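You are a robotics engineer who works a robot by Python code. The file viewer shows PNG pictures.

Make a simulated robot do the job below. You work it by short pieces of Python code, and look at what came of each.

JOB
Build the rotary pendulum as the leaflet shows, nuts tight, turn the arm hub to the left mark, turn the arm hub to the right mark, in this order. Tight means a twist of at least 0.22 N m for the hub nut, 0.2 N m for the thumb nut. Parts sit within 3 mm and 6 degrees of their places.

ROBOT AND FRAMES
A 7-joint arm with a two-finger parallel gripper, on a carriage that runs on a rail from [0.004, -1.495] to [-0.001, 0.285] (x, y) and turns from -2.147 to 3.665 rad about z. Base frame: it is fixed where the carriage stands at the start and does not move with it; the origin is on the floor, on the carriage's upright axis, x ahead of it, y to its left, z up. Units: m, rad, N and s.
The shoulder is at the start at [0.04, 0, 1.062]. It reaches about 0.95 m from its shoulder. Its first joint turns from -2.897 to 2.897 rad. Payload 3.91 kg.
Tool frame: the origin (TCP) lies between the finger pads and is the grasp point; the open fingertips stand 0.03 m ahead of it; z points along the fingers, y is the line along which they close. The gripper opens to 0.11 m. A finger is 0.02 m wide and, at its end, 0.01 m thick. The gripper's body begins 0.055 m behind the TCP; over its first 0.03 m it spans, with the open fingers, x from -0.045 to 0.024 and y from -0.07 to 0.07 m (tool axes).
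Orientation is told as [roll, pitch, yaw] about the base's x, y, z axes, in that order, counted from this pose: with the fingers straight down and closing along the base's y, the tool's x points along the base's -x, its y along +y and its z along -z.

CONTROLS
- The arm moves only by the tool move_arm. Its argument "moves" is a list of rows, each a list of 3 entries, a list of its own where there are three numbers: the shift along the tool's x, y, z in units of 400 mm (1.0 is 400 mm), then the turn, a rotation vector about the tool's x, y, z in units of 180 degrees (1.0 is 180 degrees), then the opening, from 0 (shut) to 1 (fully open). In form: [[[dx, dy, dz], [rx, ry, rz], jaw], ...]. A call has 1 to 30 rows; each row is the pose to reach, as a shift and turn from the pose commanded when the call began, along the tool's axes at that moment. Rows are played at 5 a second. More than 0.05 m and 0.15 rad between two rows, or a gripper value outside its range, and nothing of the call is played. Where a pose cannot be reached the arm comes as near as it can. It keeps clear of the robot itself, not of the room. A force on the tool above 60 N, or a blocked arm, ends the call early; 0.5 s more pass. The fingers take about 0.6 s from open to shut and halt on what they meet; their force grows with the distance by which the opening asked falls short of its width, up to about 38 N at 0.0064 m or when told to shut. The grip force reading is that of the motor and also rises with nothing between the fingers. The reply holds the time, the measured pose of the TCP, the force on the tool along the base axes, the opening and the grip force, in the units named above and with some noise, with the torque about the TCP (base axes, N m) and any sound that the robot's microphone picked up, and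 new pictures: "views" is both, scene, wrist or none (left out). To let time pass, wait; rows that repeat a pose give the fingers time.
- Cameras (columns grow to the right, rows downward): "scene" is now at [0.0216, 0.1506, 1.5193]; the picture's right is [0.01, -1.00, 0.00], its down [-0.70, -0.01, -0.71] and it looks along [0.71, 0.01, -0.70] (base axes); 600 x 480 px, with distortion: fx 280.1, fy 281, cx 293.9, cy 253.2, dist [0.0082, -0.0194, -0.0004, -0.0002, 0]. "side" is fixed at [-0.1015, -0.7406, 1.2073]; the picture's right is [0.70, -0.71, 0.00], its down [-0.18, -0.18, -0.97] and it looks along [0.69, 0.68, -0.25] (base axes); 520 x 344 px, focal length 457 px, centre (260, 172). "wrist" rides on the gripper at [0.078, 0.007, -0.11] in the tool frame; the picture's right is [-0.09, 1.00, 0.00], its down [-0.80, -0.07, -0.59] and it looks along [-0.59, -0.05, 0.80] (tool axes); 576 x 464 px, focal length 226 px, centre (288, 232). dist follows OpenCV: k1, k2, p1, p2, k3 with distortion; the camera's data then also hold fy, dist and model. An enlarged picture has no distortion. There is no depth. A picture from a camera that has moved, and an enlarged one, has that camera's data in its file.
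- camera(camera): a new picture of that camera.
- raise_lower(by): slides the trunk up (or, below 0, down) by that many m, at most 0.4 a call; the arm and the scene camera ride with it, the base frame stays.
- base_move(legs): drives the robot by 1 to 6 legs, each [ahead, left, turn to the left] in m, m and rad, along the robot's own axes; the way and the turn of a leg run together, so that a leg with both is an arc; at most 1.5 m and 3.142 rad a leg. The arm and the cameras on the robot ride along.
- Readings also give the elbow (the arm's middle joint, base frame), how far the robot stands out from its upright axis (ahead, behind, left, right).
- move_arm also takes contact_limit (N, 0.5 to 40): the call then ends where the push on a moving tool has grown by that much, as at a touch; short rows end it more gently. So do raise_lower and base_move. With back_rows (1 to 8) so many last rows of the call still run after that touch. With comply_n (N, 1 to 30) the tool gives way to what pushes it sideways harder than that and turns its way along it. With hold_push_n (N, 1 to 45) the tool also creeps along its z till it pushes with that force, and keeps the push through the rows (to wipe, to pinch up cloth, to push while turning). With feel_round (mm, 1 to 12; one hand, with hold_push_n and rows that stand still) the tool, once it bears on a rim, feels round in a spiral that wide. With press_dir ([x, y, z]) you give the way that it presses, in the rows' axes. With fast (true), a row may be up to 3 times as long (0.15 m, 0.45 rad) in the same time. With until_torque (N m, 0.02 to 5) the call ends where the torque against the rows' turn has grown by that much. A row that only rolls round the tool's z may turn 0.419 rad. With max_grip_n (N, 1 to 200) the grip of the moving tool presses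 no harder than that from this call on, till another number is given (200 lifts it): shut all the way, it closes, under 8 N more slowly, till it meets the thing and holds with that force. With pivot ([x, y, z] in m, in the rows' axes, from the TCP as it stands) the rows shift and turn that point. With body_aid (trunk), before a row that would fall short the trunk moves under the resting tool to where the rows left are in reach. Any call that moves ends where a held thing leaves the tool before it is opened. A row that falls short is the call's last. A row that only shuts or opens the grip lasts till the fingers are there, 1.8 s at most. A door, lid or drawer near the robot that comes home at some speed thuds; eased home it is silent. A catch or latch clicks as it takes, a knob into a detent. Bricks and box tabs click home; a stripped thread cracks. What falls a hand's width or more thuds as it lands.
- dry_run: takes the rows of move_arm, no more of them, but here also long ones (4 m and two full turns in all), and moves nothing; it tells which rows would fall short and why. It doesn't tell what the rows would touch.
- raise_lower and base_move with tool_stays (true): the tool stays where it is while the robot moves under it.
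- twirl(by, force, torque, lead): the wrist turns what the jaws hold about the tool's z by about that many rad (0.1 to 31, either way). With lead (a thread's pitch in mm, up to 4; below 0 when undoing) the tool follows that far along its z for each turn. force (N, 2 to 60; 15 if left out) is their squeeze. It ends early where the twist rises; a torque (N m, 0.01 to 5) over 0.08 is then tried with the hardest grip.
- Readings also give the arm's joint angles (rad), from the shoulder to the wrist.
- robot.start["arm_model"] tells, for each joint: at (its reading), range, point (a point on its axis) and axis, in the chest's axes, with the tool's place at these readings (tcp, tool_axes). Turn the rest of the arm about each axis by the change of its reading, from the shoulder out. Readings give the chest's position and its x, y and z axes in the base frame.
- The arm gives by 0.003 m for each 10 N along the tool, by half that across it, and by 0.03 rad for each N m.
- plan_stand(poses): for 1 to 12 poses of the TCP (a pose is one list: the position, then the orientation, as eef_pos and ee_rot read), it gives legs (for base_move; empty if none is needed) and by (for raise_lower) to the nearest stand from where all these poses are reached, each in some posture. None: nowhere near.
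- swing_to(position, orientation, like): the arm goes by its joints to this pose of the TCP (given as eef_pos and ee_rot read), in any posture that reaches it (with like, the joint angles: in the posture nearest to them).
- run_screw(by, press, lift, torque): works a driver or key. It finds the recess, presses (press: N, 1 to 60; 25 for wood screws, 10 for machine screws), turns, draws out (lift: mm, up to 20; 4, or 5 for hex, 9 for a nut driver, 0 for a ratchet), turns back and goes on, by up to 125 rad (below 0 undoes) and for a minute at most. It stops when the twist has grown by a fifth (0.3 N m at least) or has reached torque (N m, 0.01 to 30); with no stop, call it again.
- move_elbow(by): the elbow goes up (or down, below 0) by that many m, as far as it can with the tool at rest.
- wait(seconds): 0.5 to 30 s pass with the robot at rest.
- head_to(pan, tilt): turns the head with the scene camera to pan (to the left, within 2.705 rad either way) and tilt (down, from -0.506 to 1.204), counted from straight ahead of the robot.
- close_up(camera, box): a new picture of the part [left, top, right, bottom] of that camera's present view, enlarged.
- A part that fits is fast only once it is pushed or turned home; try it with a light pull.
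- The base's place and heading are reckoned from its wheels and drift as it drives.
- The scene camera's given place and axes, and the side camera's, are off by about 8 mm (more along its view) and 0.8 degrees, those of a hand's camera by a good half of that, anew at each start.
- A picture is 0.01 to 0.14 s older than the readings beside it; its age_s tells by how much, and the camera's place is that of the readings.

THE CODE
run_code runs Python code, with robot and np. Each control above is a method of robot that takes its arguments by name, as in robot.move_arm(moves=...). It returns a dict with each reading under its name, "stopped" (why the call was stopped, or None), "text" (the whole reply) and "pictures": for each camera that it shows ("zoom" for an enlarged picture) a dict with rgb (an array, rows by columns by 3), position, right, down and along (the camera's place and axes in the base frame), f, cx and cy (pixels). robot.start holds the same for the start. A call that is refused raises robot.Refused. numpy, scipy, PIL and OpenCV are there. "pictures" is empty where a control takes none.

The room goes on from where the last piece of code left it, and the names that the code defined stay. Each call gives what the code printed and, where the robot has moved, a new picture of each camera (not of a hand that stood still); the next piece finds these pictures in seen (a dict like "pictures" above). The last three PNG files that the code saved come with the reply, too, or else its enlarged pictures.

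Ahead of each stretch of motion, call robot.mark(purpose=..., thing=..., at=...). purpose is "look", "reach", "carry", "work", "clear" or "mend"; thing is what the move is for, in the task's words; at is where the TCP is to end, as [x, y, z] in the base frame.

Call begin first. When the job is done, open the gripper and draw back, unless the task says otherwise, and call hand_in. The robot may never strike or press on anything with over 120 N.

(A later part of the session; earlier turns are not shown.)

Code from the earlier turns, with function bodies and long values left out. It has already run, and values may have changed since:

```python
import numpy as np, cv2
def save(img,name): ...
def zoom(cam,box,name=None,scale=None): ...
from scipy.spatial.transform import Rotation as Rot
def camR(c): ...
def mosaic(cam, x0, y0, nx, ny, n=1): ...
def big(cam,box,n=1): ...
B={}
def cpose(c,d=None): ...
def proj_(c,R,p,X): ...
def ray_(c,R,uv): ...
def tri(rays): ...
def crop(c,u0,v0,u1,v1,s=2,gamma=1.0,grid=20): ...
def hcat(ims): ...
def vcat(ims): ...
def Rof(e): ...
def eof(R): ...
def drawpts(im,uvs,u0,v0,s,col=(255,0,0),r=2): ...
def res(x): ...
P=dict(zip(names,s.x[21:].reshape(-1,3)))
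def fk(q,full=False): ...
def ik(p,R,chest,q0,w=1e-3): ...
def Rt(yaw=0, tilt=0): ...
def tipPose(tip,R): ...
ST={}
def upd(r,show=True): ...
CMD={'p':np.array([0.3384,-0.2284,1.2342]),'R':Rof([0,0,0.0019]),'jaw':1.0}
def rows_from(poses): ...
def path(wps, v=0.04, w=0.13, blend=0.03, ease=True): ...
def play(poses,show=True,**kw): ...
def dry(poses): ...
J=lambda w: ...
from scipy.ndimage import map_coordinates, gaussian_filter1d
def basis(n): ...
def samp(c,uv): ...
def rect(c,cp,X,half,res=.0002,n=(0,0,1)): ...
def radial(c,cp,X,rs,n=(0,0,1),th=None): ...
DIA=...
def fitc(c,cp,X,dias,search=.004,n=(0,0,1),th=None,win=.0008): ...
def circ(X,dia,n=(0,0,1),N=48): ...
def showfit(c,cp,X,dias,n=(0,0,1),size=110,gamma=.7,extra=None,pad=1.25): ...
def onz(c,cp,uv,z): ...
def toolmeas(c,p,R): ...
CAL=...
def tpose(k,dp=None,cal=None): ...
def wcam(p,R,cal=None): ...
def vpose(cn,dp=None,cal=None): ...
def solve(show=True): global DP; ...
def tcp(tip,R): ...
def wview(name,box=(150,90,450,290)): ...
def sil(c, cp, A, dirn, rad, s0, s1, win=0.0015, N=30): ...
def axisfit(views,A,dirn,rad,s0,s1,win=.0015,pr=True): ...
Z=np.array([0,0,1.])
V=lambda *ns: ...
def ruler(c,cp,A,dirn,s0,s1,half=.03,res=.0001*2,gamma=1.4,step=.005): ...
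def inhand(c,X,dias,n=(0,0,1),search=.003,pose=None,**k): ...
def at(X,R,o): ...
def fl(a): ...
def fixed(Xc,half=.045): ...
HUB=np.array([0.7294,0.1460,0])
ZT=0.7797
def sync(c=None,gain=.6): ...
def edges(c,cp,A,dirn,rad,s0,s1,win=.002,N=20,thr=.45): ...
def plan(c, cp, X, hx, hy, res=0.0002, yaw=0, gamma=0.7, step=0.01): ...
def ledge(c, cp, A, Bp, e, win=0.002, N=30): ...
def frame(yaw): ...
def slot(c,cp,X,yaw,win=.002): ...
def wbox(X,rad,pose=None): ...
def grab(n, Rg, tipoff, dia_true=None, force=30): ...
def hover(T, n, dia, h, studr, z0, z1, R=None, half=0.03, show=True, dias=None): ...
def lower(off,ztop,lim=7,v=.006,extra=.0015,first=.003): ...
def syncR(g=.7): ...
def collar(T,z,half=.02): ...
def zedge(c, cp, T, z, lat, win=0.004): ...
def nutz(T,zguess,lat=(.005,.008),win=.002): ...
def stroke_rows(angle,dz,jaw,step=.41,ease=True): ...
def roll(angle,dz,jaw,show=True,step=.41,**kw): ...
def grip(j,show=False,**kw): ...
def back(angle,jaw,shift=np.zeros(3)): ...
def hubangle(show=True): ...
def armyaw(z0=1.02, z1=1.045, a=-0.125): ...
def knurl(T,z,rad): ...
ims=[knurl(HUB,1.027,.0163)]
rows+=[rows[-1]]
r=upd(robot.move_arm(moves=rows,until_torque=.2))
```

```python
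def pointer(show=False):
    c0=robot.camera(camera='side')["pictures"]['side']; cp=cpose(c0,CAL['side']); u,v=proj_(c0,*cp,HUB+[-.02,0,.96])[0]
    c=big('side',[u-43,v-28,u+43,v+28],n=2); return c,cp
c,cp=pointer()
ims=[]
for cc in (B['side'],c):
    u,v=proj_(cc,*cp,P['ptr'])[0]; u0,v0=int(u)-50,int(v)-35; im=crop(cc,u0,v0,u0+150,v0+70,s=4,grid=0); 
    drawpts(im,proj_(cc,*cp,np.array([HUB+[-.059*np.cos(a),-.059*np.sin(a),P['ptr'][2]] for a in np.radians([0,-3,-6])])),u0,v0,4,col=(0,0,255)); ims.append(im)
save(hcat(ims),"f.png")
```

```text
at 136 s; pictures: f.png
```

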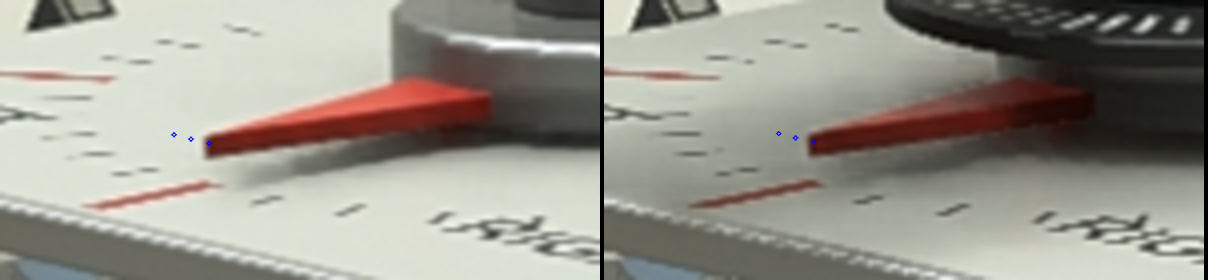

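```python
grip(J(.044)); back(2.6,J(.044))
r=grip(0,max_grip_n=200); print('  gripped',r['wrist_force'],r['wrist_torque'],r['width'])
r,a=roll(.8,0.0001,0,step=.08,until_torque=.31)
print('arm',armyaw(a=.1))
def ptrpic(angs=(0,-3,-6)):
    cc,cp=pointer(); u,v=proj_(cc,*cp,P['ptr'])[0]; u0,v0=int(u)-80,int(v)-45; im=crop(cc,u0,v0,u0+200,v0+80,s=3,grid=0); 
    drawpts(im,proj_(cc,*cp,np.array([HUB+[-.059*np.cos(a),-.059*np.sin(a),P['ptr'][2]] for a in np.radians(angs)])),u0,v0,3,col=(0,0,255)); return im
save(ptrpic(),"f.png")
```

```text
gripped [0.1, -2.6, -0.8] [0.06, -0.04, 0.0] 0.0323
t=140.5 turned 0.15 p=[0.7298 0.1465 1.0481] rot=[-0.001, 0.001, 0.063] F=[-0.4, -0.6, 0.3] T=[0.01, 0.0, -0.13] w=0.0323 q7=0.054 stop=stopped in row 3: the torque grew by the amount asked; the commanded pose is now the measured one
arm -2.4499999999998643
at 141 s; pictures: scene, wrist, side, f.png
```

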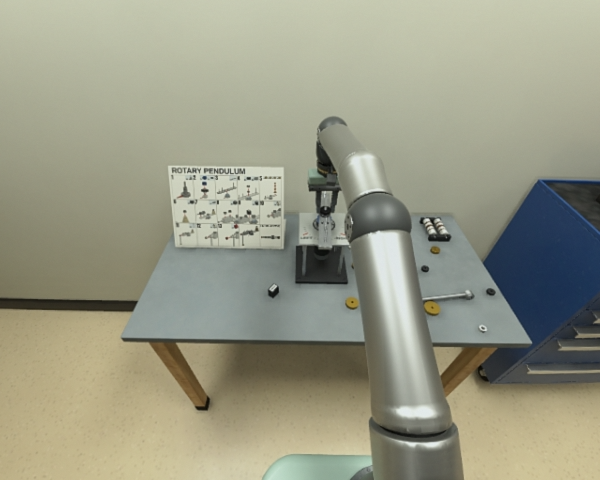

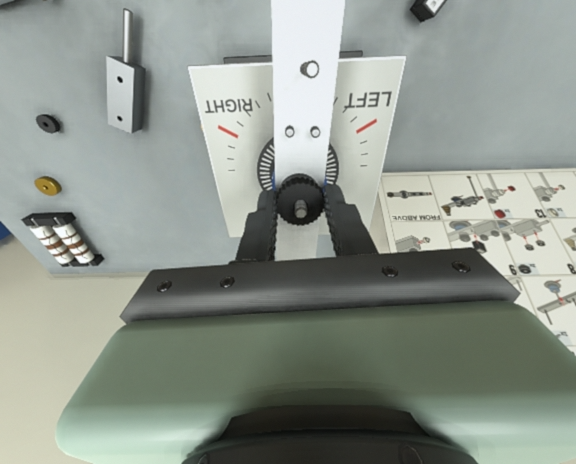

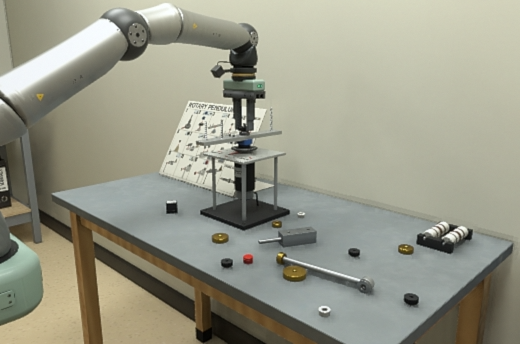

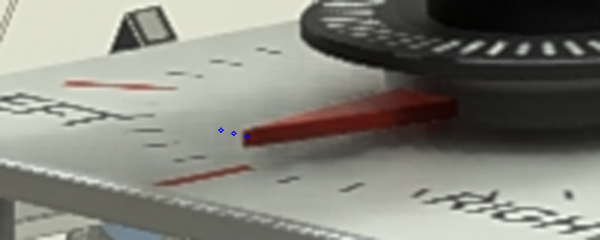

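```python
CMD['p']=ST['p'].copy(); CMD['R']=Rt(np.degrees(ST['r']['ee_rot'][2]),0)
r,a=roll(.35,0,0,step=.1); print('arm',armyaw(a=.1)); print(r['text'].split('\n')[-2:])
save(ptrpic(),"f.png")
```

```text
t=141.8 turned 0.35 p=[0.7298 0.1465 1.0481] rot=[0.001, -0.003, -0.271] F=[3.7, -1.7, 0.4] T=[-0.01, -0.02, 0.34] w=0.0323 q7=0.372 stop=None
arm -2.7499999999998685
['chest axes: [[1.0, 0.0019, -0.0002], [-0.0019, 1.0, 0.0001], [0.0002, -0.0001, 1.0]]', 'head pan, tilt: [0.007, 0.78]']
at 142 s; pictures: scene, wrist, side, f.png
```

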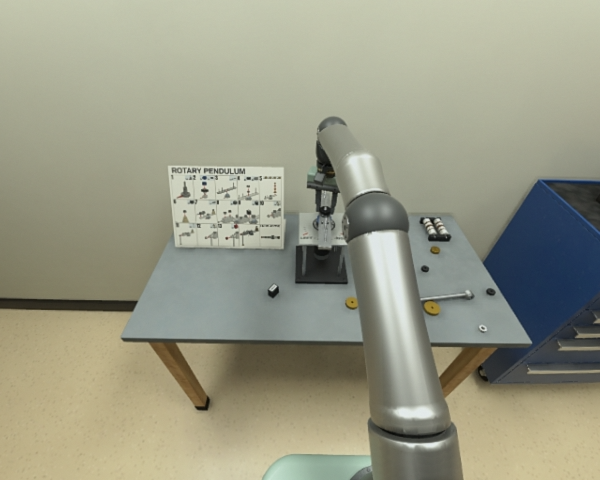

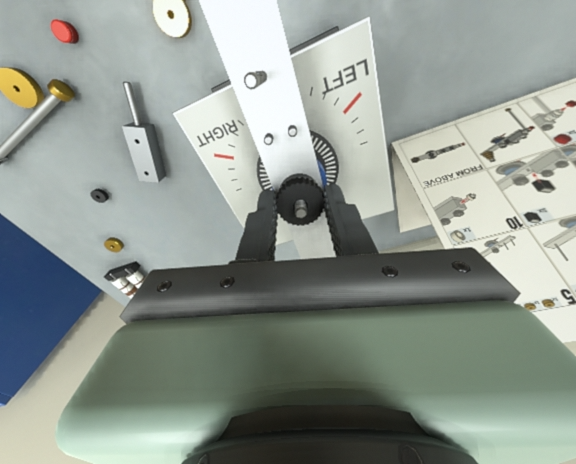

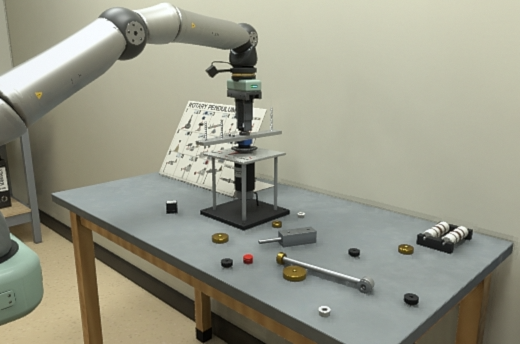

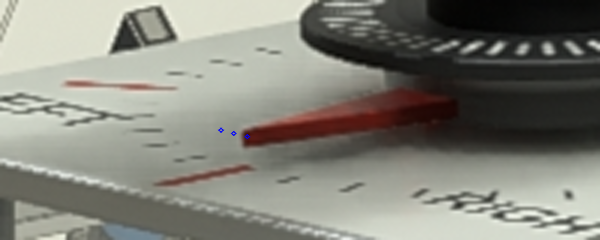

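```python
def T3(obs): return tri([(vpose(cn)[1],ray_(B[cn],vpose(cn)[0],np.array(uv,float))[0]) for cn,uv in obs])
k=2850/2576
bob=T3([('scene',(1783,867)),('side',(1282*k,913*k)),('w0',(752,465))]); head=T3([('scene',(2122,832)),('side',(1740*k,1054*k)),('w0',(338,548))]); print(bob,head)
dr=(bob-head)/np.linalg.norm(bob-head); Lr=np.linalg.norm(bob-head); VV=V('scene','scene1','side','w0','w1','w2')
A1=axisfit(VV,head+dr*.035,dr,.005,-.015,.015,win=.003); A2=axisfit(VV,bob-dr*.025,dr,.005,-.01,.01,win=.003); print(A1,A2)
dr=(A2-A1)/np.linalg.norm(A2-A1); print(dr)
yp=np.arctan2(dr[1],dr[0])-np.pi/2; mid=(A1+A2)/2; print(np.degrees(yp),mid)
ims=[plan(*v,mid,.045,.115,yaw=yp,res=.0002) for v in V('w0')]+[plan(*v,mid,.025,.115,yaw=yp,res=.0002) for v in V('w2')]
save(vcat(ims),"f.png")
```

```text
[ 0.5667 -0.139   0.7937] [ 0.5925 -0.3294  0.7941]
   e [-0.82 -0.11 -0.56] off mm -1.41 dia 9.32
   e [-0.82 -0.11 -0.55] off mm -1.36 dia 9.21
   e [-0.48 -0.07 -0.87] off mm 0.84 dia 13.52
   e [-0.85 -0.12 -0.51] off mm -1.45 dia 9.3
   e [-0.86 -0.12 -0.49] off mm -1.5 dia 9.21
   e [-0.9  -0.12 -0.42] off mm -2.02 dia 9.91
   e [-0.82 -0.11 -0.56] off mm 0.68 dia 9.43
   e [-0.82 -0.11 -0.55] off mm 0.68 dia 9.32
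   e [-0.48 -0.07 -0.87] off mm 0.4 dia 10.34
   e [-0.85 -0.12 -0.51] off mm 0.68 dia 9.39
   e [-0.86 -0.12 -0.49] off mm 0.69 dia 9.28
   e [-0.9  -0.12 -0.42] off mm -0.79 dia 11.91
[ 0.5912 -0.2943  0.7911] [ 0.5701 -0.1638  0.7929]
[-0.1598  0.9871  0.0133]
9.19416719727261 [ 0.5807 -0.229   0.792 ]
at 142 s; pictures: f.png
```

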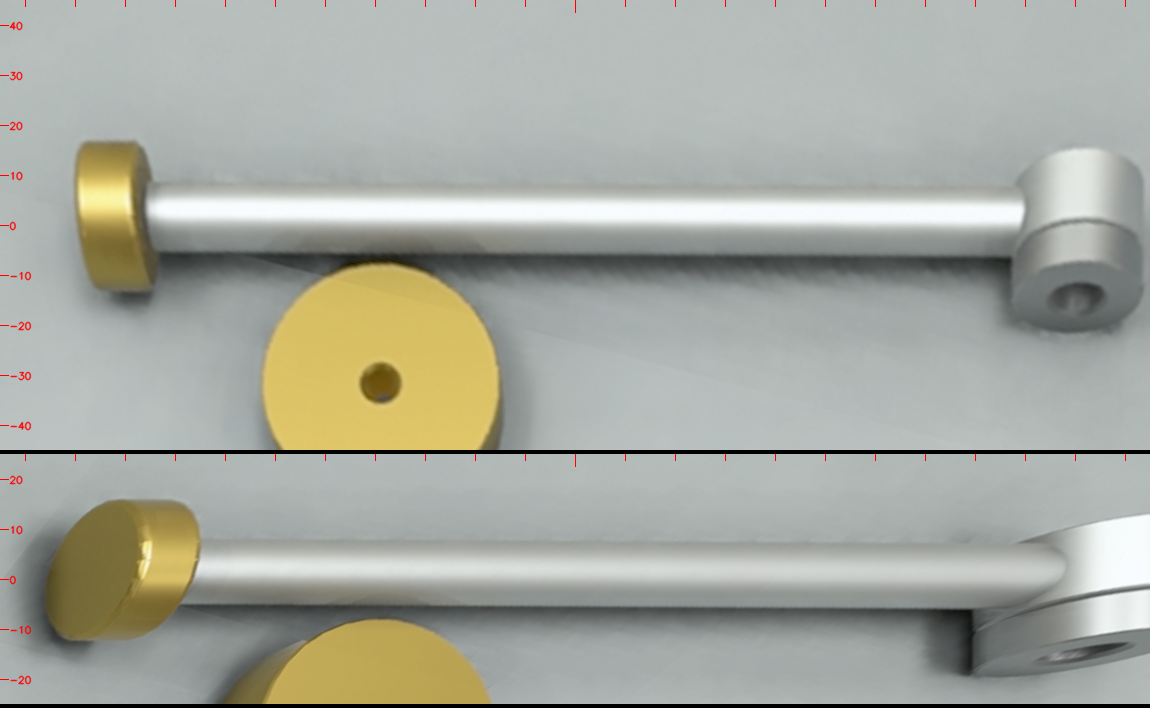

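```python
def tiltoff(yaw,tilt,clear=.002,delta=.0045):
    t=np.radians(tilt); a=.01*np.cos(t)-delta
    return np.array([a*np.cos(np.radians(yaw)),a*np.sin(np.radians(yaw)),clear+.01*np.sin(t)])
robot.mark(purpose="clear",thing="hub nut",at=fl(CMD['p']+[0,0,.05]))
grip(J(.048))
Rg=Rt(9,30); to=tiltoff(9,30); tip=np.r_[P['w1'][:2],ZT]+to
robot.mark(purpose="reach",thing="largest weight",at=fl(tcp(tip,Rg)))
p0=CMD['p'].copy()
ps=path([(p0+[0,0,.048],Rt(-10,0),None),(p0+[-.015,-.08,.048],Rt(-4,4),J(.055)),(tcp([.60,-.10,.99],Rg),Rt(5,20),J(.064)),(tcp(tip+[-.005,0,.10],Rg),Rg,J(.066)),(tcp(tip+[0,0,.025],Rg),Rg,None)],blend=.016)
dry(ps); play(ps)
oh,im=grab('w1',Rg,to,force=35); save(im,"f.png")
```

```text
every row is in reach
t=146.0 p=[ 0.535  -0.1994  0.838 ] rot=[ 0.002 -0.525  0.159] F=[-0.8, -0.8, 0.5] T=[0.03, -0.04, -0.01] w=0.0663 g=0.0 chest=[-0.0001  0.0732  1.0609] stop=None
    ["joints allow a turn about the tool's z of: [5.061, -3.142]"]
    meas-cmd mm [ 2.5 -2.1  0.1] mrad [ 1.9 -1.1  2.9] q [ 1.019  0.812  0.483  1.902  0.375  0.155 -1.253]
[ 2.6 -2.9 -0.2]
seen off [-0.3  0.8  0. ] [ 8.45 46.92] 0.87
[-0.2  2.  -0.7]
t=148.1 p=[ 0.5318 -0.1943  0.8123] rot=[ 0.    -0.524  0.161] F=[-0.4, -0.3, 0.0] T=[0.02, -0.02, -0.01] w=0.0467 g=37.9 chest=[-0.0001  0.0732  1.0609] stop=None
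    ['mean force: [-0.02, -0.26, -0.12]', "joints allow a turn about the tool's z of: [5.061, -3.316]"]
    meas-cmd mm [-0.2  0.6 -0.1] mrad [ 0.1 -0.4  3.9] q [ 1.026  0.867  0.497  1.911  0.361  0.094 -1.267]
[-0.   0.1 -0.1]
in hand [ 1.41 -0.01 22.92] dia [ 8.42 46.82] q 0.87 at [ 0.5421 -0.1932  0.7918]
at 148 s; pictures: scene, wrist, side, f.png
```

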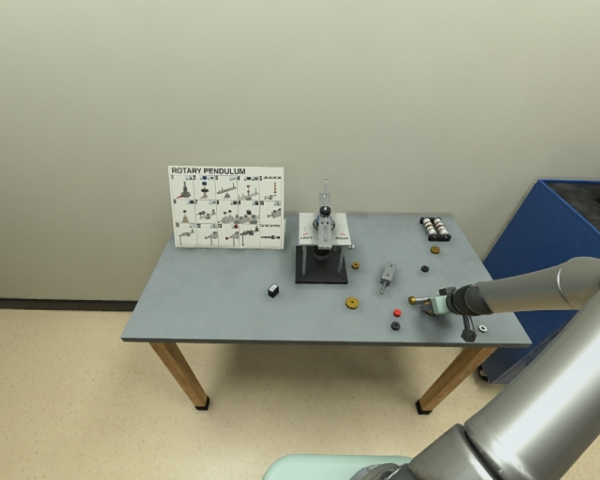

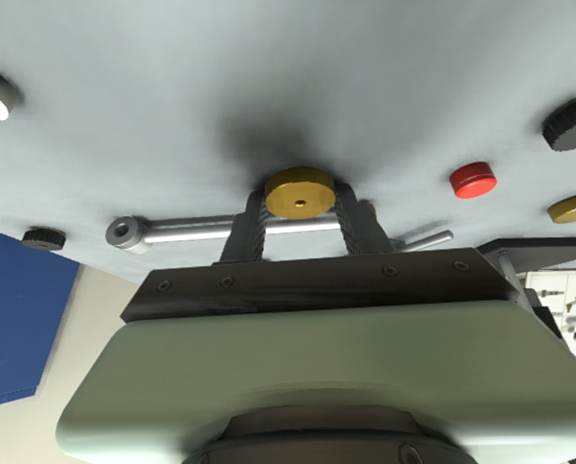

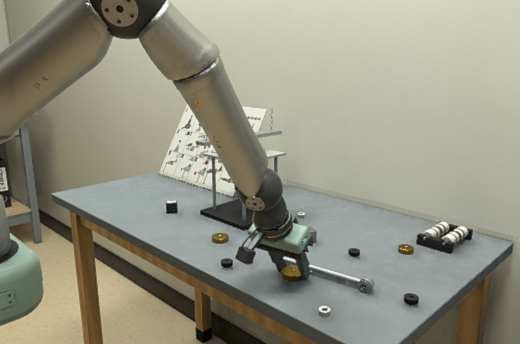

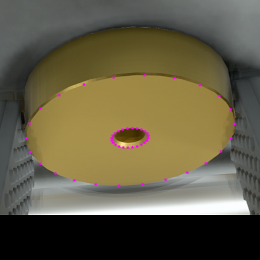

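```python
def studs(pr=True):
    FV=fixed(HUB+[0,0,1.03],half=.15); y=np.radians(armyaw(a=.1)); ex,ey,_=frame(y); out={}
    for n,a,z0,z1 in(('r',.1,1.045,1.068),('r0',.1,1.02,1.04),('f1',-.125,1.03,1.05),('f2',-.075,1.03,1.05)):
        A=HUB+a*ex; E=[];b=[]
        for v in FV:
            e,l,r_=edges_q(*v,A,Z,.0028,z0,z1,win=.0013); E.append(e[:2]); b.append((l+r_)/2)
        out[n]=A+np.r_[np.linalg.solve(E,b),0]
        if pr: print(n,out[n],((out[n]-A)*1e3).round(2))
    return out,y,FV
import io,contextlib
def edges_q(*a,**k):
    with contextlib.redirect_stdout(io.StringIO()): return edges(*a,**k)
SD,ay,FV=studs(); print(np.degrees(ay))
RS=SD['r']; im=ruler(*FV[0],RS,Z,.995,1.08,half=.02); im1=ruler(*FV[1],RS,Z,.995,1.08,half=.02)
Rp=Rt(12,30)
robot.mark(purpose="carry",thing="largest weight",at=fl(at(RS+[0,0,1.017],Rp,oh)))
p0=CMD['p'].copy()
ps=path([(p0+[-.004,0,.02],Rg,None),(p0+[0,.01,.08],Rg,None),(at([.70,-.04,1.06],Rp,oh),Rp,None),(at(RS+[-.03,-.045,1.108],Rp,oh),Rp,None),(at(RS+[0,0,1.105],Rp,oh),Rp,None),(at(RS+[0,0,1.089],Rp,oh),Rp,None)],blend=.014,v=.038)
dry(ps); play(ps); print(sync())
def hover2(T,dia,h,studr,z0,z1,dias,half=.032,zw=None):
    X=ST['pm']+ST['Rm']@oh; print('by readings',((X-T)*1e3).round(2))
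    FV=fixed(X-[0,0,.012],half=half+.005)
    e0,l,r_=edges(*FV[0],np.r_[X[:2],0],Z,dia/2000,X[2]-h+.002,X[2]-.002,win=.003)
    _,sl,sr=edges(*FV[0],T,Z,studr,z0,z1,win=.0013)
    c=wview('t',(252,130,348,235)); cp=wcam(ST['pm'],ST['Rm'])
    Xw,d,q=fitc(c,cp,X,dias,search=.002); print('   wrist: part moved in hand',((Xw-X)*1e3).round(2),d.round(2),round(q,2))
    zw=zw or (z0,z1); e1,tl,tr=edges(c,cp,T,Z,studr,*zw,win=.0025)
    a=l-.0002+e0@(X-T)-(sl+sr)/2; b=e1@(Xw-T)-(tl+tr)/2
    off=np.linalg.solve(np.array([e0[:2],e1[:2]]),[a,b]); print('   offset mm',(off*1e3).round(2))
    save(hcat([ruler(*v,T,Z,X[2]-.05,X[2]+.02,half=half) for v in FV+[(c,cp)]]),"f.png")
    return np.r_[off,0],FV
off,FV=hover2(RS,48,.012,.0028,1.045,1.066,(8.4,46.85),zw=(1.04,1.052))
save(hcat([im,im1]),"g.png")
```

```text
r [0.8298 0.141  0.    ] [ 0.54 -0.27  0.  ]
r0 [0.8299 0.141  0.    ] [ 0.58 -0.31  0.  ]
f1 [0.6047 0.1521 0.    ] [0.19 0.23 0.  ]
f2 [0.655  0.1499 0.    ] [0.56 0.37 0.  ]
-2.699999999999868
every row is in reach
t=152.1 p=[0.8178 0.1404 1.11  ] rot=[-0.003 -0.528  0.22 ] F=[0.3, -0.2, -1.8] T=[0.0, 0.01, -0.03] w=0.0467 g=38.0 chest=[-0.      0.0732  1.0609] stop=None
    ["joints allow a turn about the tool's z of: [3.316, -3.142]"]
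    meas-cmd mm [-2.   1.5  0.4] mrad [-1.6 -4.9  9.1] q [-0.037  0.881  0.066  0.757  0.026  0.983 -0.159]
[-1.5  0.8 -0.5]
by readings [  -0.85    0.53 1088.72]
   right= [ 0.69 -0.73  0.  ] left edge 0.16 (0.024) right edge 1.64 (0.004)
   right= [ 0.69 -0.73  0.  ] left edge -0.18 (0.020) right edge -0.68 (0.022)
   wrist: part moved in hand [-0.02 -0.    0.  ] [ 8.44 46.87] 0.89
   right= [ 0.21 -0.98  0.  ] left edge -0.55 (0.060) right edge -0.38 (0.060)
   offset mm [-0.76  0.07]
at 152 s; pictures: scene, wrist, side, f.png, g.png
```

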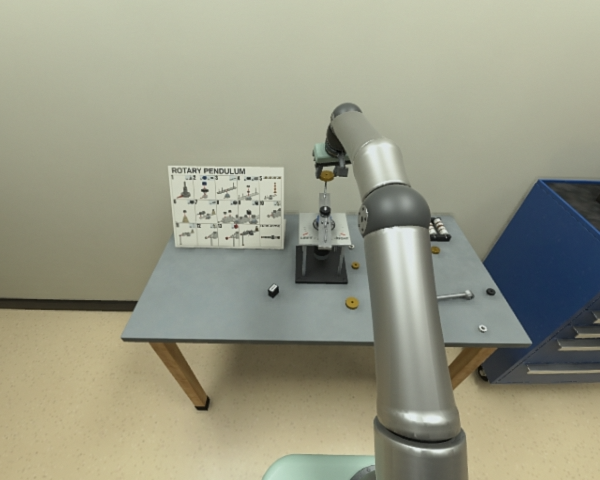

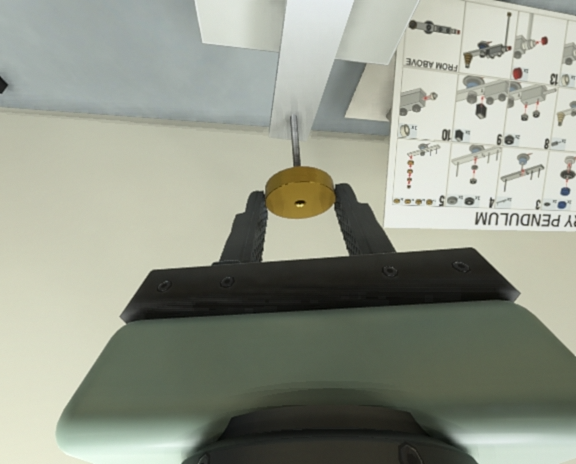

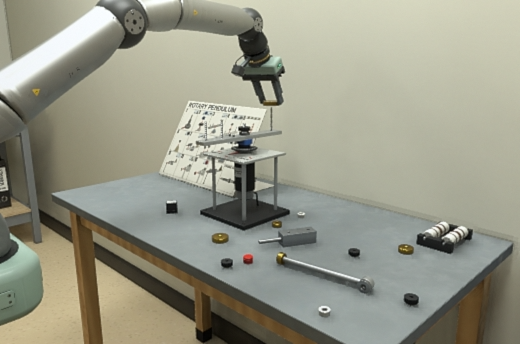

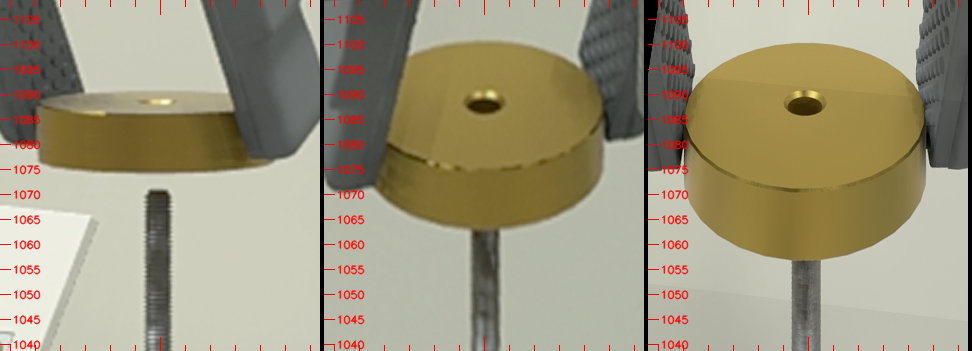

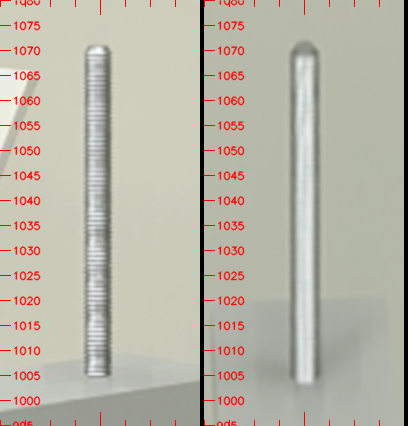

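```python
X=lower(np.array([-.0005,0,0]),1.017,v=.008,extra=.001)
FV=fixed(X,half=.035); save(hcat([ruler(*v,RS,Z,.99,1.075,half=.032) for v in FV]),"f.png")
```

```text
t=155.4 p=[0.817  0.1427 1.0382] rot=[-0.003 -0.528  0.22 ] F=[0.1, -0.3, 0.0] T=[0.01, -0.02, -0.03] w=0.0467 g=37.8 chest=[-0.0001  0.0732  1.0609] stop=None
    ["joints allow a turn about the tool's z of: [3.491, -3.142]"]
    meas-cmd mm [-2.4  3.3  1.7] mrad [-1.6 -4.9  9.1] q [-0.035  0.899  0.07   0.925  0.028  0.798 -0.168]
[-1.7  2.3  1. ]
part top at [0.828  0.1435 1.0169]
at 155 s; pictures: scene, wrist, side, f.png
```

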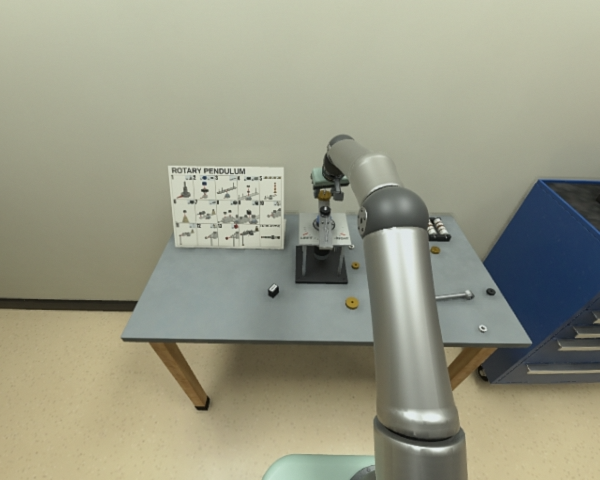

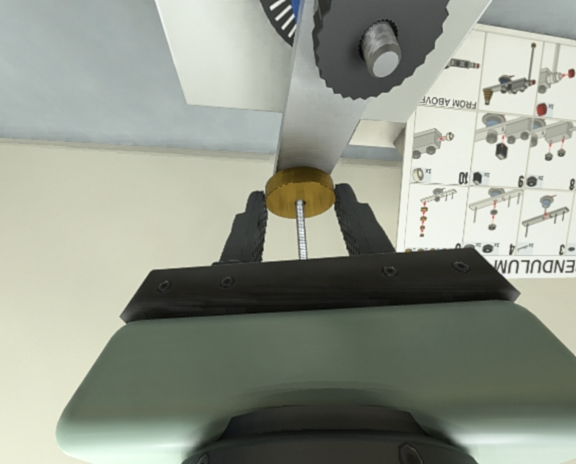

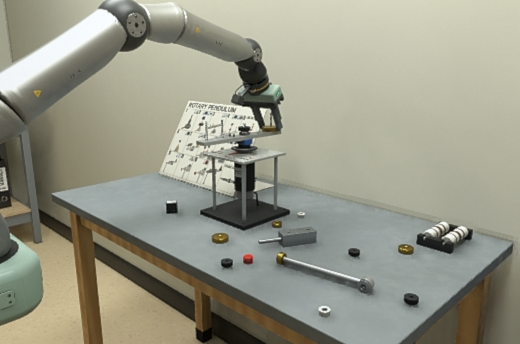

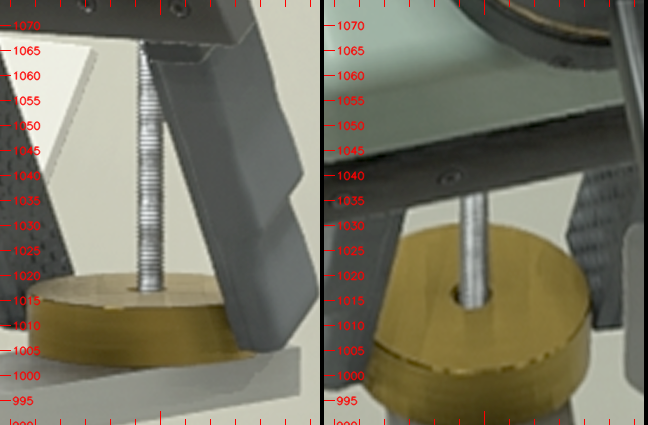

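```python
print(syncR(.6))
DIA['w2']=(8.4,39.8); DIA['w3']=(8.4,32.9); DIA['w4']=(8.4,25)
robot.mark(purpose="clear",thing="largest weight",at=fl(CMD['p']+[-.03,0,.065]))
grip(J(.062))
Rg=Rt(0,30); to=tiltoff(0,30); tip=np.r_[P['w2'][:2],ZT]+to
robot.mark(purpose="reach",thing="second weight",at=fl(tcp(tip,Rg)))
p0=CMD['p'].copy()
ps=path([(p0+[-.03,-.006,.068],Rp,None),(tcp([.70,.035,1.08],Rg),Rt(6,30),None),(tcp([.575,.03,.99],Rg),Rg,J(.058)),(tcp(tip+[-.005,0,.10],Rg),Rg,None),(tcp(tip+[0,0,.025],Rg),Rg,None)],blend=.018)
dry(ps); play(ps)
oh,im=grab('w2',Rg,to,force=35)
SD,ay,FV=studs(); print(np.degrees(ay)); RS=SD['r']
save(im,"f.png")
```

```text
[-0.8 -4.4  8.3]
every row is in reach
t=159.6 p=[0.5477 0.0499 0.8387] rot=[ 0.004 -0.525 -0.001] F=[-0.4, -0.3, 0.7] T=[-0.01, 0.01, 0.02] w=0.0581 g=0.1 chest=[-0.      0.0733  1.0609] stop=None
    ["joints allow a turn about the tool's z of: [5.236, -5.061]"]
    meas-cmd mm [-0.2 -2.7  0.8] mrad [ 3.5 -1.4  1. ] q [ 0.171  0.635  0.124  2.183  0.127 -0.199 -0.22 ]
[-0.1 -3.7  0.9]
seen off [-0.4  0.5  0. ] [ 8.49 40.01] 0.8
[ 0.6  1.6 -1.9]
t=161.8 p=[0.5479 0.0551 0.8115] rot=[ 0.002 -0.525 -0.001] F=[-0.1, 0.8, 0.7] T=[-0.03, 0.04, 0.03] w=0.0399 g=37.6 chest=[-0.      0.0732  1.0609] stop=None
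    ['mean force: [0.01, -0.22, 0.31]', "joints allow a turn about the tool's z of: [5.236, -5.061]"]
    meas-cmd mm [-0.1  0.7  0.2] mrad [ 1.7 -1.4  0. ] q [ 0.154  0.705  0.117  2.175  0.133 -0.26  -0.218]
[-0.2  0.2 -0.3]
in hand [ 1.07  0.01 21.91] dia [ 8.42 39.7 ] q 0.86 at [0.558  0.0545 0.7917]
r [0.83   0.1432 0.    ] [ 0.6 -0.3  0. ]
r0 [0.8291 0.1432 0.    ] [-0.26 -0.28  0.  ]
f1 [0.6041 0.1495 0.    ] [-0.39  0.39  0.  ]
f2 [0.6543 0.1484 0.    ] [-0.15  0.5   0.  ]
-1.44999999999985
at 162 s; pictures: scene, wrist, side, f.png
```

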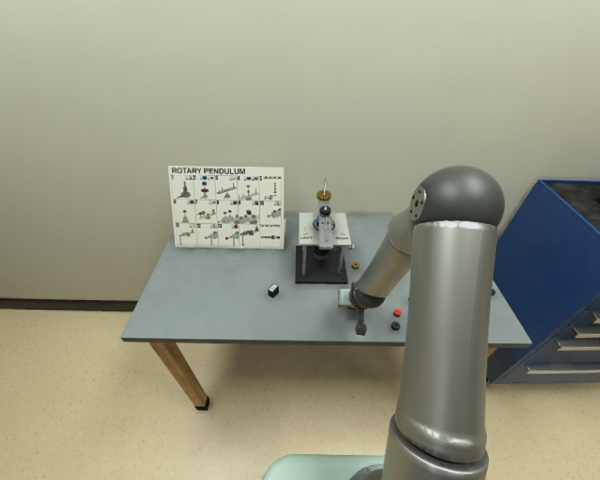

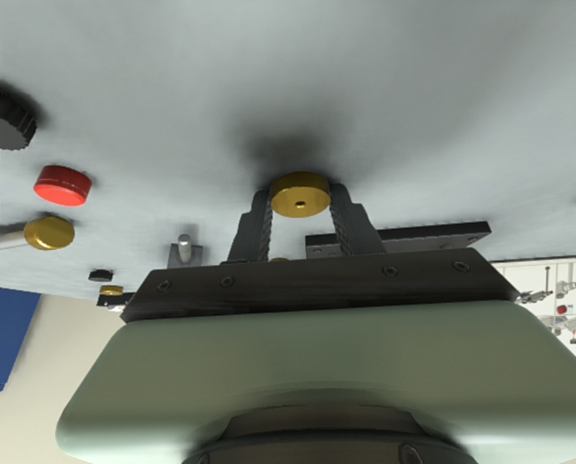

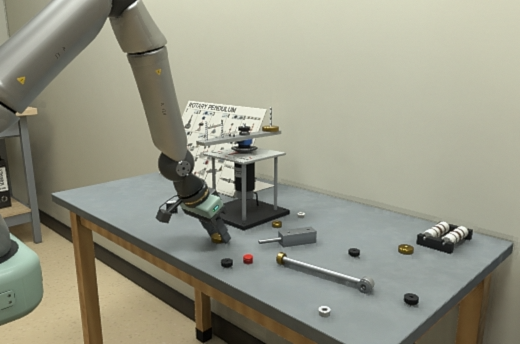

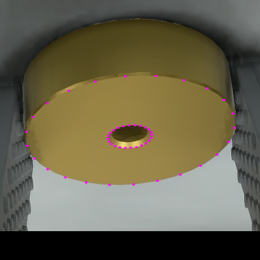

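```python
RS=(SD['r']+SD['r0'])/2
robot.mark(purpose="carry",thing="second weight",at=fl(at(RS+[0,0,1.029],Rp,oh)))
p0=CMD['p'].copy()
ps=path([(p0+[0,-.005,.06],Rg,None),(at([.59,.025,1.0],Rg,oh),Rg,None),(at([.70,.04,1.095],Rp,oh),Rt(6,30),None),(at(RS+[-.03,-.03,1.108],Rp,oh),Rp,None),(at(RS+[0,0,1.105],Rp,oh),Rp,None),(at(RS+[0,0,1.088],Rp,oh),Rp,None)],blend=.016,v=.038)
dry(ps); play(ps); print(sync())
off,FV=hover2(RS,41,.012,.0028,1.045,1.066,(8.4,39.8),zw=(1.04,1.052))
```

```text
every row is in reach
t=165.5 p=[0.822  0.1414 1.1085] rot=[-0.001 -0.521  0.208] F=[-1.0, 0.6, -0.8] T=[0.02, 0.05, 0.0] w=0.0399 g=38.2 chest=[-0.0001  0.0732  1.0609] stop=None
    ["joints allow a turn about the tool's z of: [3.316, -2.967]"]
    meas-cmd mm [2.3 0.3 1. ] mrad [-1.4  2.4 -1.9] q [-0.038  0.904  0.075  0.719  0.009  1.002 -0.14 ]
[ 2.8 -0.2  0.8]
by readings [   2.33   -0.23 1088.65]
   right= [ 0.69 -0.73  0.  ] left edge 0.53 (0.026) right edge 1.95 (0.004)
   right= [ 0.69 -0.72  0.  ] left edge 0.24 (0.020) right edge -0.67 (0.021)
   wrist: part moved in hand [-0.04 -0.03  0.  ] [ 8.33 39.6 ] 0.84
   right= [ 0.21 -0.98  0.  ] left edge -0.32 (0.057) right edge -0.13 (0.059)
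   offset mm [ 3.01 -0.33]
at 165 s; pictures: scene, wrist, side, f.png
```

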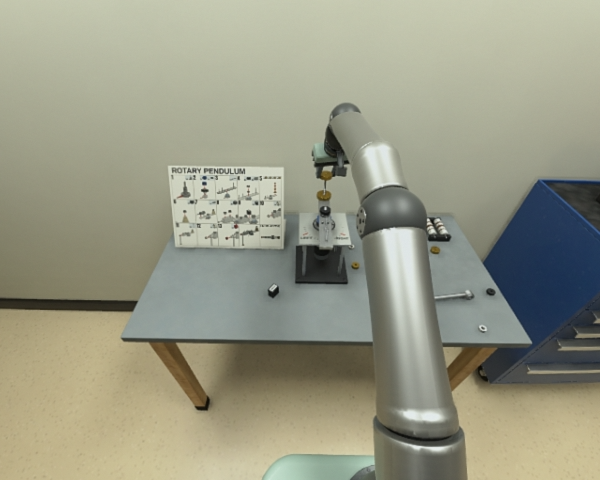

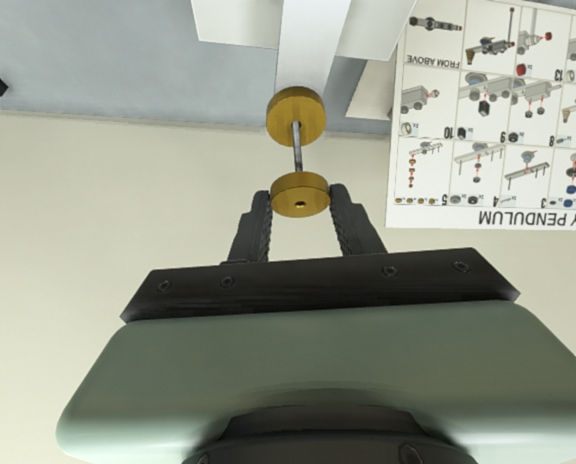

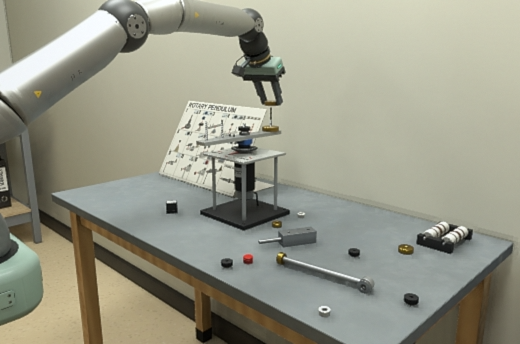

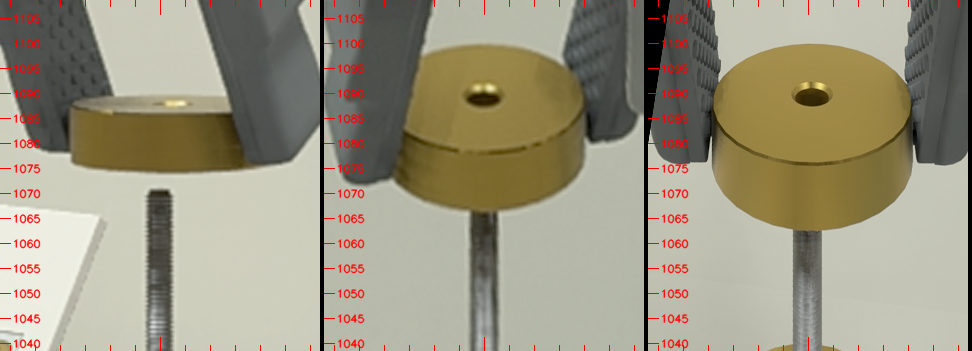

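```python
def lower(off,ztop,lim=7,v=.008,extra=.001,first=.002,R=None):
    X=ST['pm']+ST['Rm']@oh; R=CMD['R'] if R is None else R; dz=X[2]-ztop+extra; p0=CMD['p'].copy(); j=CMD['jaw']
    ps=[(p0-off*.8+[0,0,-first*.4],R,j),(p0-off+[0,0,-first],R,j)]; z=first
    for st in [.003,.004]+[v]*30:
        if z>=dz-1e-6: break
        z=min(dz,z+st); ps.append((p0-off+[0,0,-z],R,j))
    r=play(ps,contact_limit=lim); print(sync())
    X=ST['pm']+ST['Rm']@oh; print('part top at',X); return X
X=lower(off*.85,1.029)
FV=fixed(X,half=.035); save(hcat([ruler(*v,RS,Z,.99,1.075,half=.032) for v in FV]),"f.png")
```

```text
t=168.7 p=[0.8169 0.1421 1.0486] rot=[-0.002 -0.528  0.208] F=[3.5, 0.4, 1.0] T=[-0.02, -0.04, -0.04] w=0.0399 g=37.7 chest=[0.0001 0.0732 1.0609] stop=None
    ["joints allow a turn about the tool's z of: [3.491, -3.142]"]
    meas-cmd mm [-2.6  0.9  1.1] mrad [-0.8 -4.7 -2.4] q [-0.033  0.89   0.077  0.909  0.01   0.822 -0.145]
[-2.5  0.8  1.1]
part top at [0.8273 0.1439 1.029 ]
at 169 s; pictures: scene, wrist, side, f.png
```

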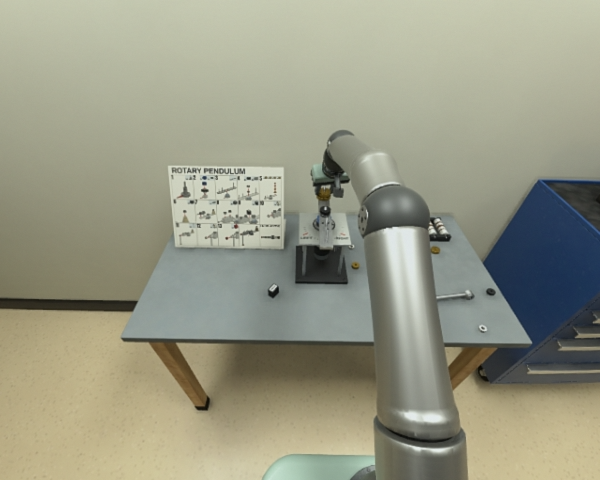

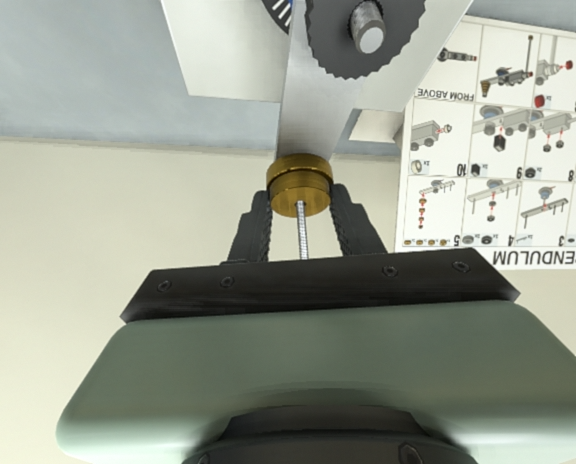

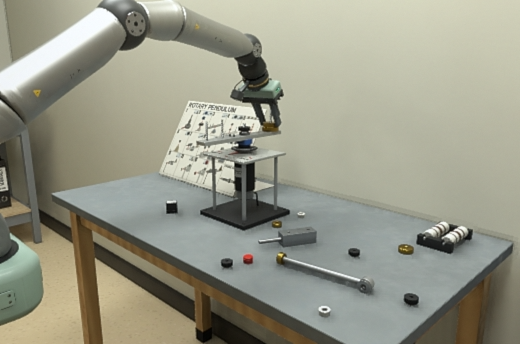

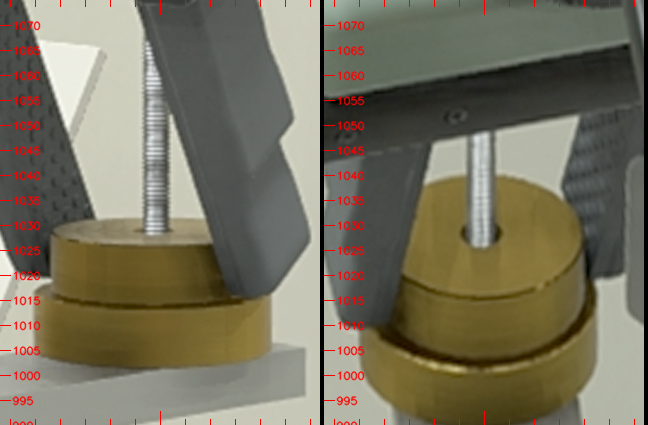

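```python
def sync(c=None,gain=.6,gz=None):
    if c is None: c=robot.camera(camera="wrist")["pictures"]["wrist"]
    pm,Rm_=toolmeas(c,ST['p'],ST['R']); d=pm-CMD['p']; g=np.full(3,gain)
    if np.linalg.norm(d)>.002: g=np.maximum(g,.85)
    ST['pm']=CMD['p']+g*d; ST['Rm']=Rm_; CMD['p']=ST['pm'].copy()
    return (d*1e3).round(1)
def grab(n,Rg,tipoff,force=30,trust=.6):
    pc=CMD['p'].copy(); print(sync())
    c=wview('t',wbox(P[n],DIA[n][-1]/2000+.003)); cp=wcam(ST['pm'],ST['Rm'])
    X,d,q=fitc(c,cp,P[n],DIA[n],search=.0035); print('seen off',((X-P[n])*1e3).round(1),d.round(2),round(q,2))
    if q<.35: raise Exception('poor fit')
    tip=np.r_[X[:2],ZT]+tipoff
    CMD['p']=pc+trust*(CMD['p']-pc)
    play(path([(tcp(tip,Rg),Rg,None)],v=.012),show=False); print(sync())
    play([(CMD['p'],CMD['R'],0.0)],max_grip_n=force); print(sync(gain=.4))
    c=wview('g_'+n,wbox(X,DIA[n][-1]/2000+.003))
    o,im=inhand(c,X,d); return o,im
robot.mark(purpose="clear",thing="second weight",at=fl(CMD['p']+[-.03,0,.055]))
grip(J(.055))
Rg=Rt(-25,38); to=tiltoff(-25,38,clear=.0025,delta=.003); tip=np.r_[P['w3'][:2],ZT]+to
robot.mark(purpose="reach",thing="third weight",at=fl(tcp(tip,Rg)))
p0=CMD['p'].copy()
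ps=path([(p0+[-.028,-.006,.056],Rp,None),(tcp([.79,.02,1.08],Rt(4,32)),Rt(4,32),None),(tcp([.78,-.17,.97],Rt(-15,36)),Rt(-15,36),J(.052)),(tcp(tip+[-.012,.006,.085],Rg),Rg,None),(tcp(tip+[0,0,.025],Rg),Rg,None)],blend=.018)
dry(ps); play(ps)
oh,im=grab('w3',Rg,to,force=35)
SD,ay,FV=studs(); print(np.degrees(ay)); RS=SD['r']
save(im,"f.png")
```

```text
every row is in reach
t=173.6 p=[ 0.7984 -0.2877  0.8344] rot=[ 0.    -0.659 -0.437] F=[-0.1, 0.3, 0.0] T=[-0.01, 0.0, 0.04] w=0.0528 g=0.0 chest=[-0.      0.0732  1.0609] stop=None
    ["joints allow a turn about the tool's z of: [3.491, -3.316]"]
    meas-cmd mm [ 0.7  2.8 -2.8] mrad [ 1.8  3.8 -0.7] q [ 0.422  1.304 -0.077  0.73   0.138  0.454 -0.082]
[ 1.4  2.3 -2.4]
seen off [-0.4  0.6  0. ] [ 8.42 32.82] 0.79
[-1.4 -0.8  0.1]
t=175.2 p=[ 0.7952 -0.2901  0.813 ] rot=[ 0.    -0.659 -0.437] F=[0.8, 0.4, 0.4] T=[0.03, -0.01, -0.02] w=0.0326 g=38.1 chest=[-0.      0.0732  1.0609] stop=None
    ['mean force: [-0.22, -0.19, 0.17]', "joints allow a turn about the tool's z of: [3.491, -3.491]"]
    meas-cmd mm [-1.2  0.3  0.7] mrad [ 1.8  3.8 -0.7] q [ 0.429  1.34  -0.068  0.724  0.14   0.422 -0.091]
[-0.7 -0.3  0.2]
in hand [ 0.   -0.07 26.  ] dia [ 8.43 33.  ] q 0.82 at [ 0.8105 -0.2972  0.7918]
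r [0.829  0.1664 0.    ] [ 1.73 -0.12  0.  ]
r0 [0.827 0.167 0.   ] [-0.31  0.46  0.  ]
f1 [0.6078 0.1215 0.    ] [0.69 1.18 0.  ]
f2 [0.6565 0.1313 0.    ] [0.52 0.67 0.  ]
11.850000000000339
at 175 s; pictures: scene, wrist, side, f.png
```

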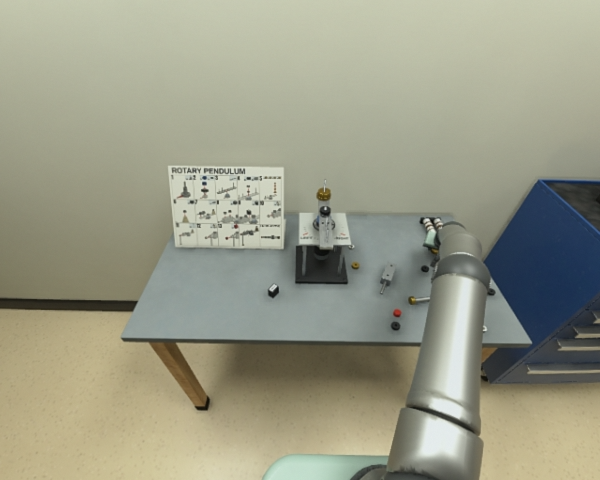

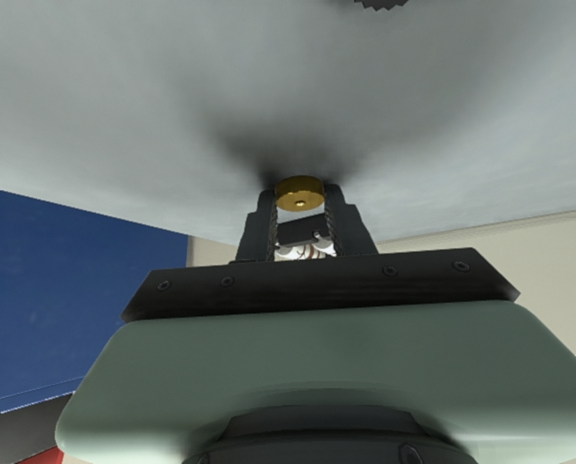

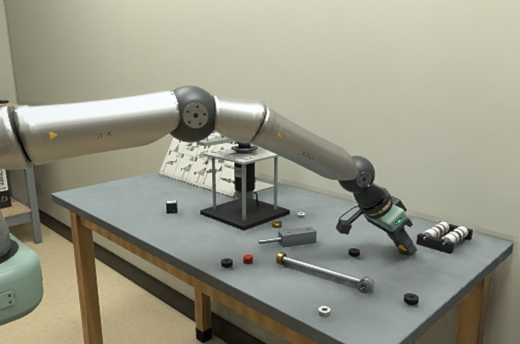

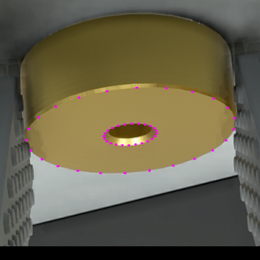

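```python
def rearstud(FVs,guess):
    e,l,r_=edges(*FVs,guess,Z,.0029,1.05,1.066,win=.002); A=guess+e*(l+r_)/2
    y=A[1]+(0.8296-A[0])*(-e[0]/e[1]); return np.array([0.8296,y,0])
RS=rearstud(FV[1],np.array([.8296,.1438,0])); print(RS)
Rp=Rt(12,38)
robot.mark(purpose="carry",thing="third weight",at=fl(at(RS+[0,0,1.041],Rp,oh)))
p0=CMD['p'].copy()
ps=path([(p0+[-.012,.006,.06],Rg,None),(at([.78,-.12,1.02],Rt(-10,38),oh),Rt(-10,38),None),(at(RS+[-.018,-.06,1.108],Rt(8,38),oh),Rt(8,38),None),(at(RS+[-.001,0,1.105],Rp,oh),Rp,None),(at(RS+[-.001,0,1.088],Rp,oh),Rp,None)],blend=.016,v=.038)
dry(ps); play(ps); print(sync())
off,FV=hover2(RS,34,.012,.0028,1.048,1.066,(8.4,32.9),zw=(1.048,1.058))
```

```text
right= [-0.1  -0.99  0.  ] left edge 1.02 (0.017) right edge -1.41 (0.019)
[0.8296 0.144  0.    ]
every row is in reach
t=179.1 p=[0.8131 0.1413 1.1078] rot=[-0.002 -0.66   0.207] F=[0.0, 0.4, -0.3] T=[-0.01, 0.02, -0.02] w=0.0326 g=37.8 chest=[-0.      0.0732  1.0609] stop=None
    ["joints allow a turn about the tool's z of: [3.491, -3.316]"]
    meas-cmd mm [ 0.2  0.6 -0.7] mrad [-2.2  2.8 -3.7] q [-0.007  0.766  0.106  1.018  0.021  0.705 -0.155]
[ 0.2 -0.4 -0.8]
by readings [  -0.95   -0.35 1087.45]
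   right= [ 0.69 -0.72  0.  ] left edge -0.59 (0.021) right edge 1.19 (0.004)
   right= [ 0.69 -0.72  0.  ] left edge -0.11 (0.019) right edge -0.61 (0.022)
   wrist: part moved in hand [-0.05 -0.02  0.  ] [ 8.41 33.1 ] 0.79
   right= [ 0.21 -0.98  0.  ] left edge -0.21 (0.067) right edge -0.09 (0.060)
   offset mm [-1.97 -0.73]
at 179 s; pictures: scene, wrist, side, f.png
```

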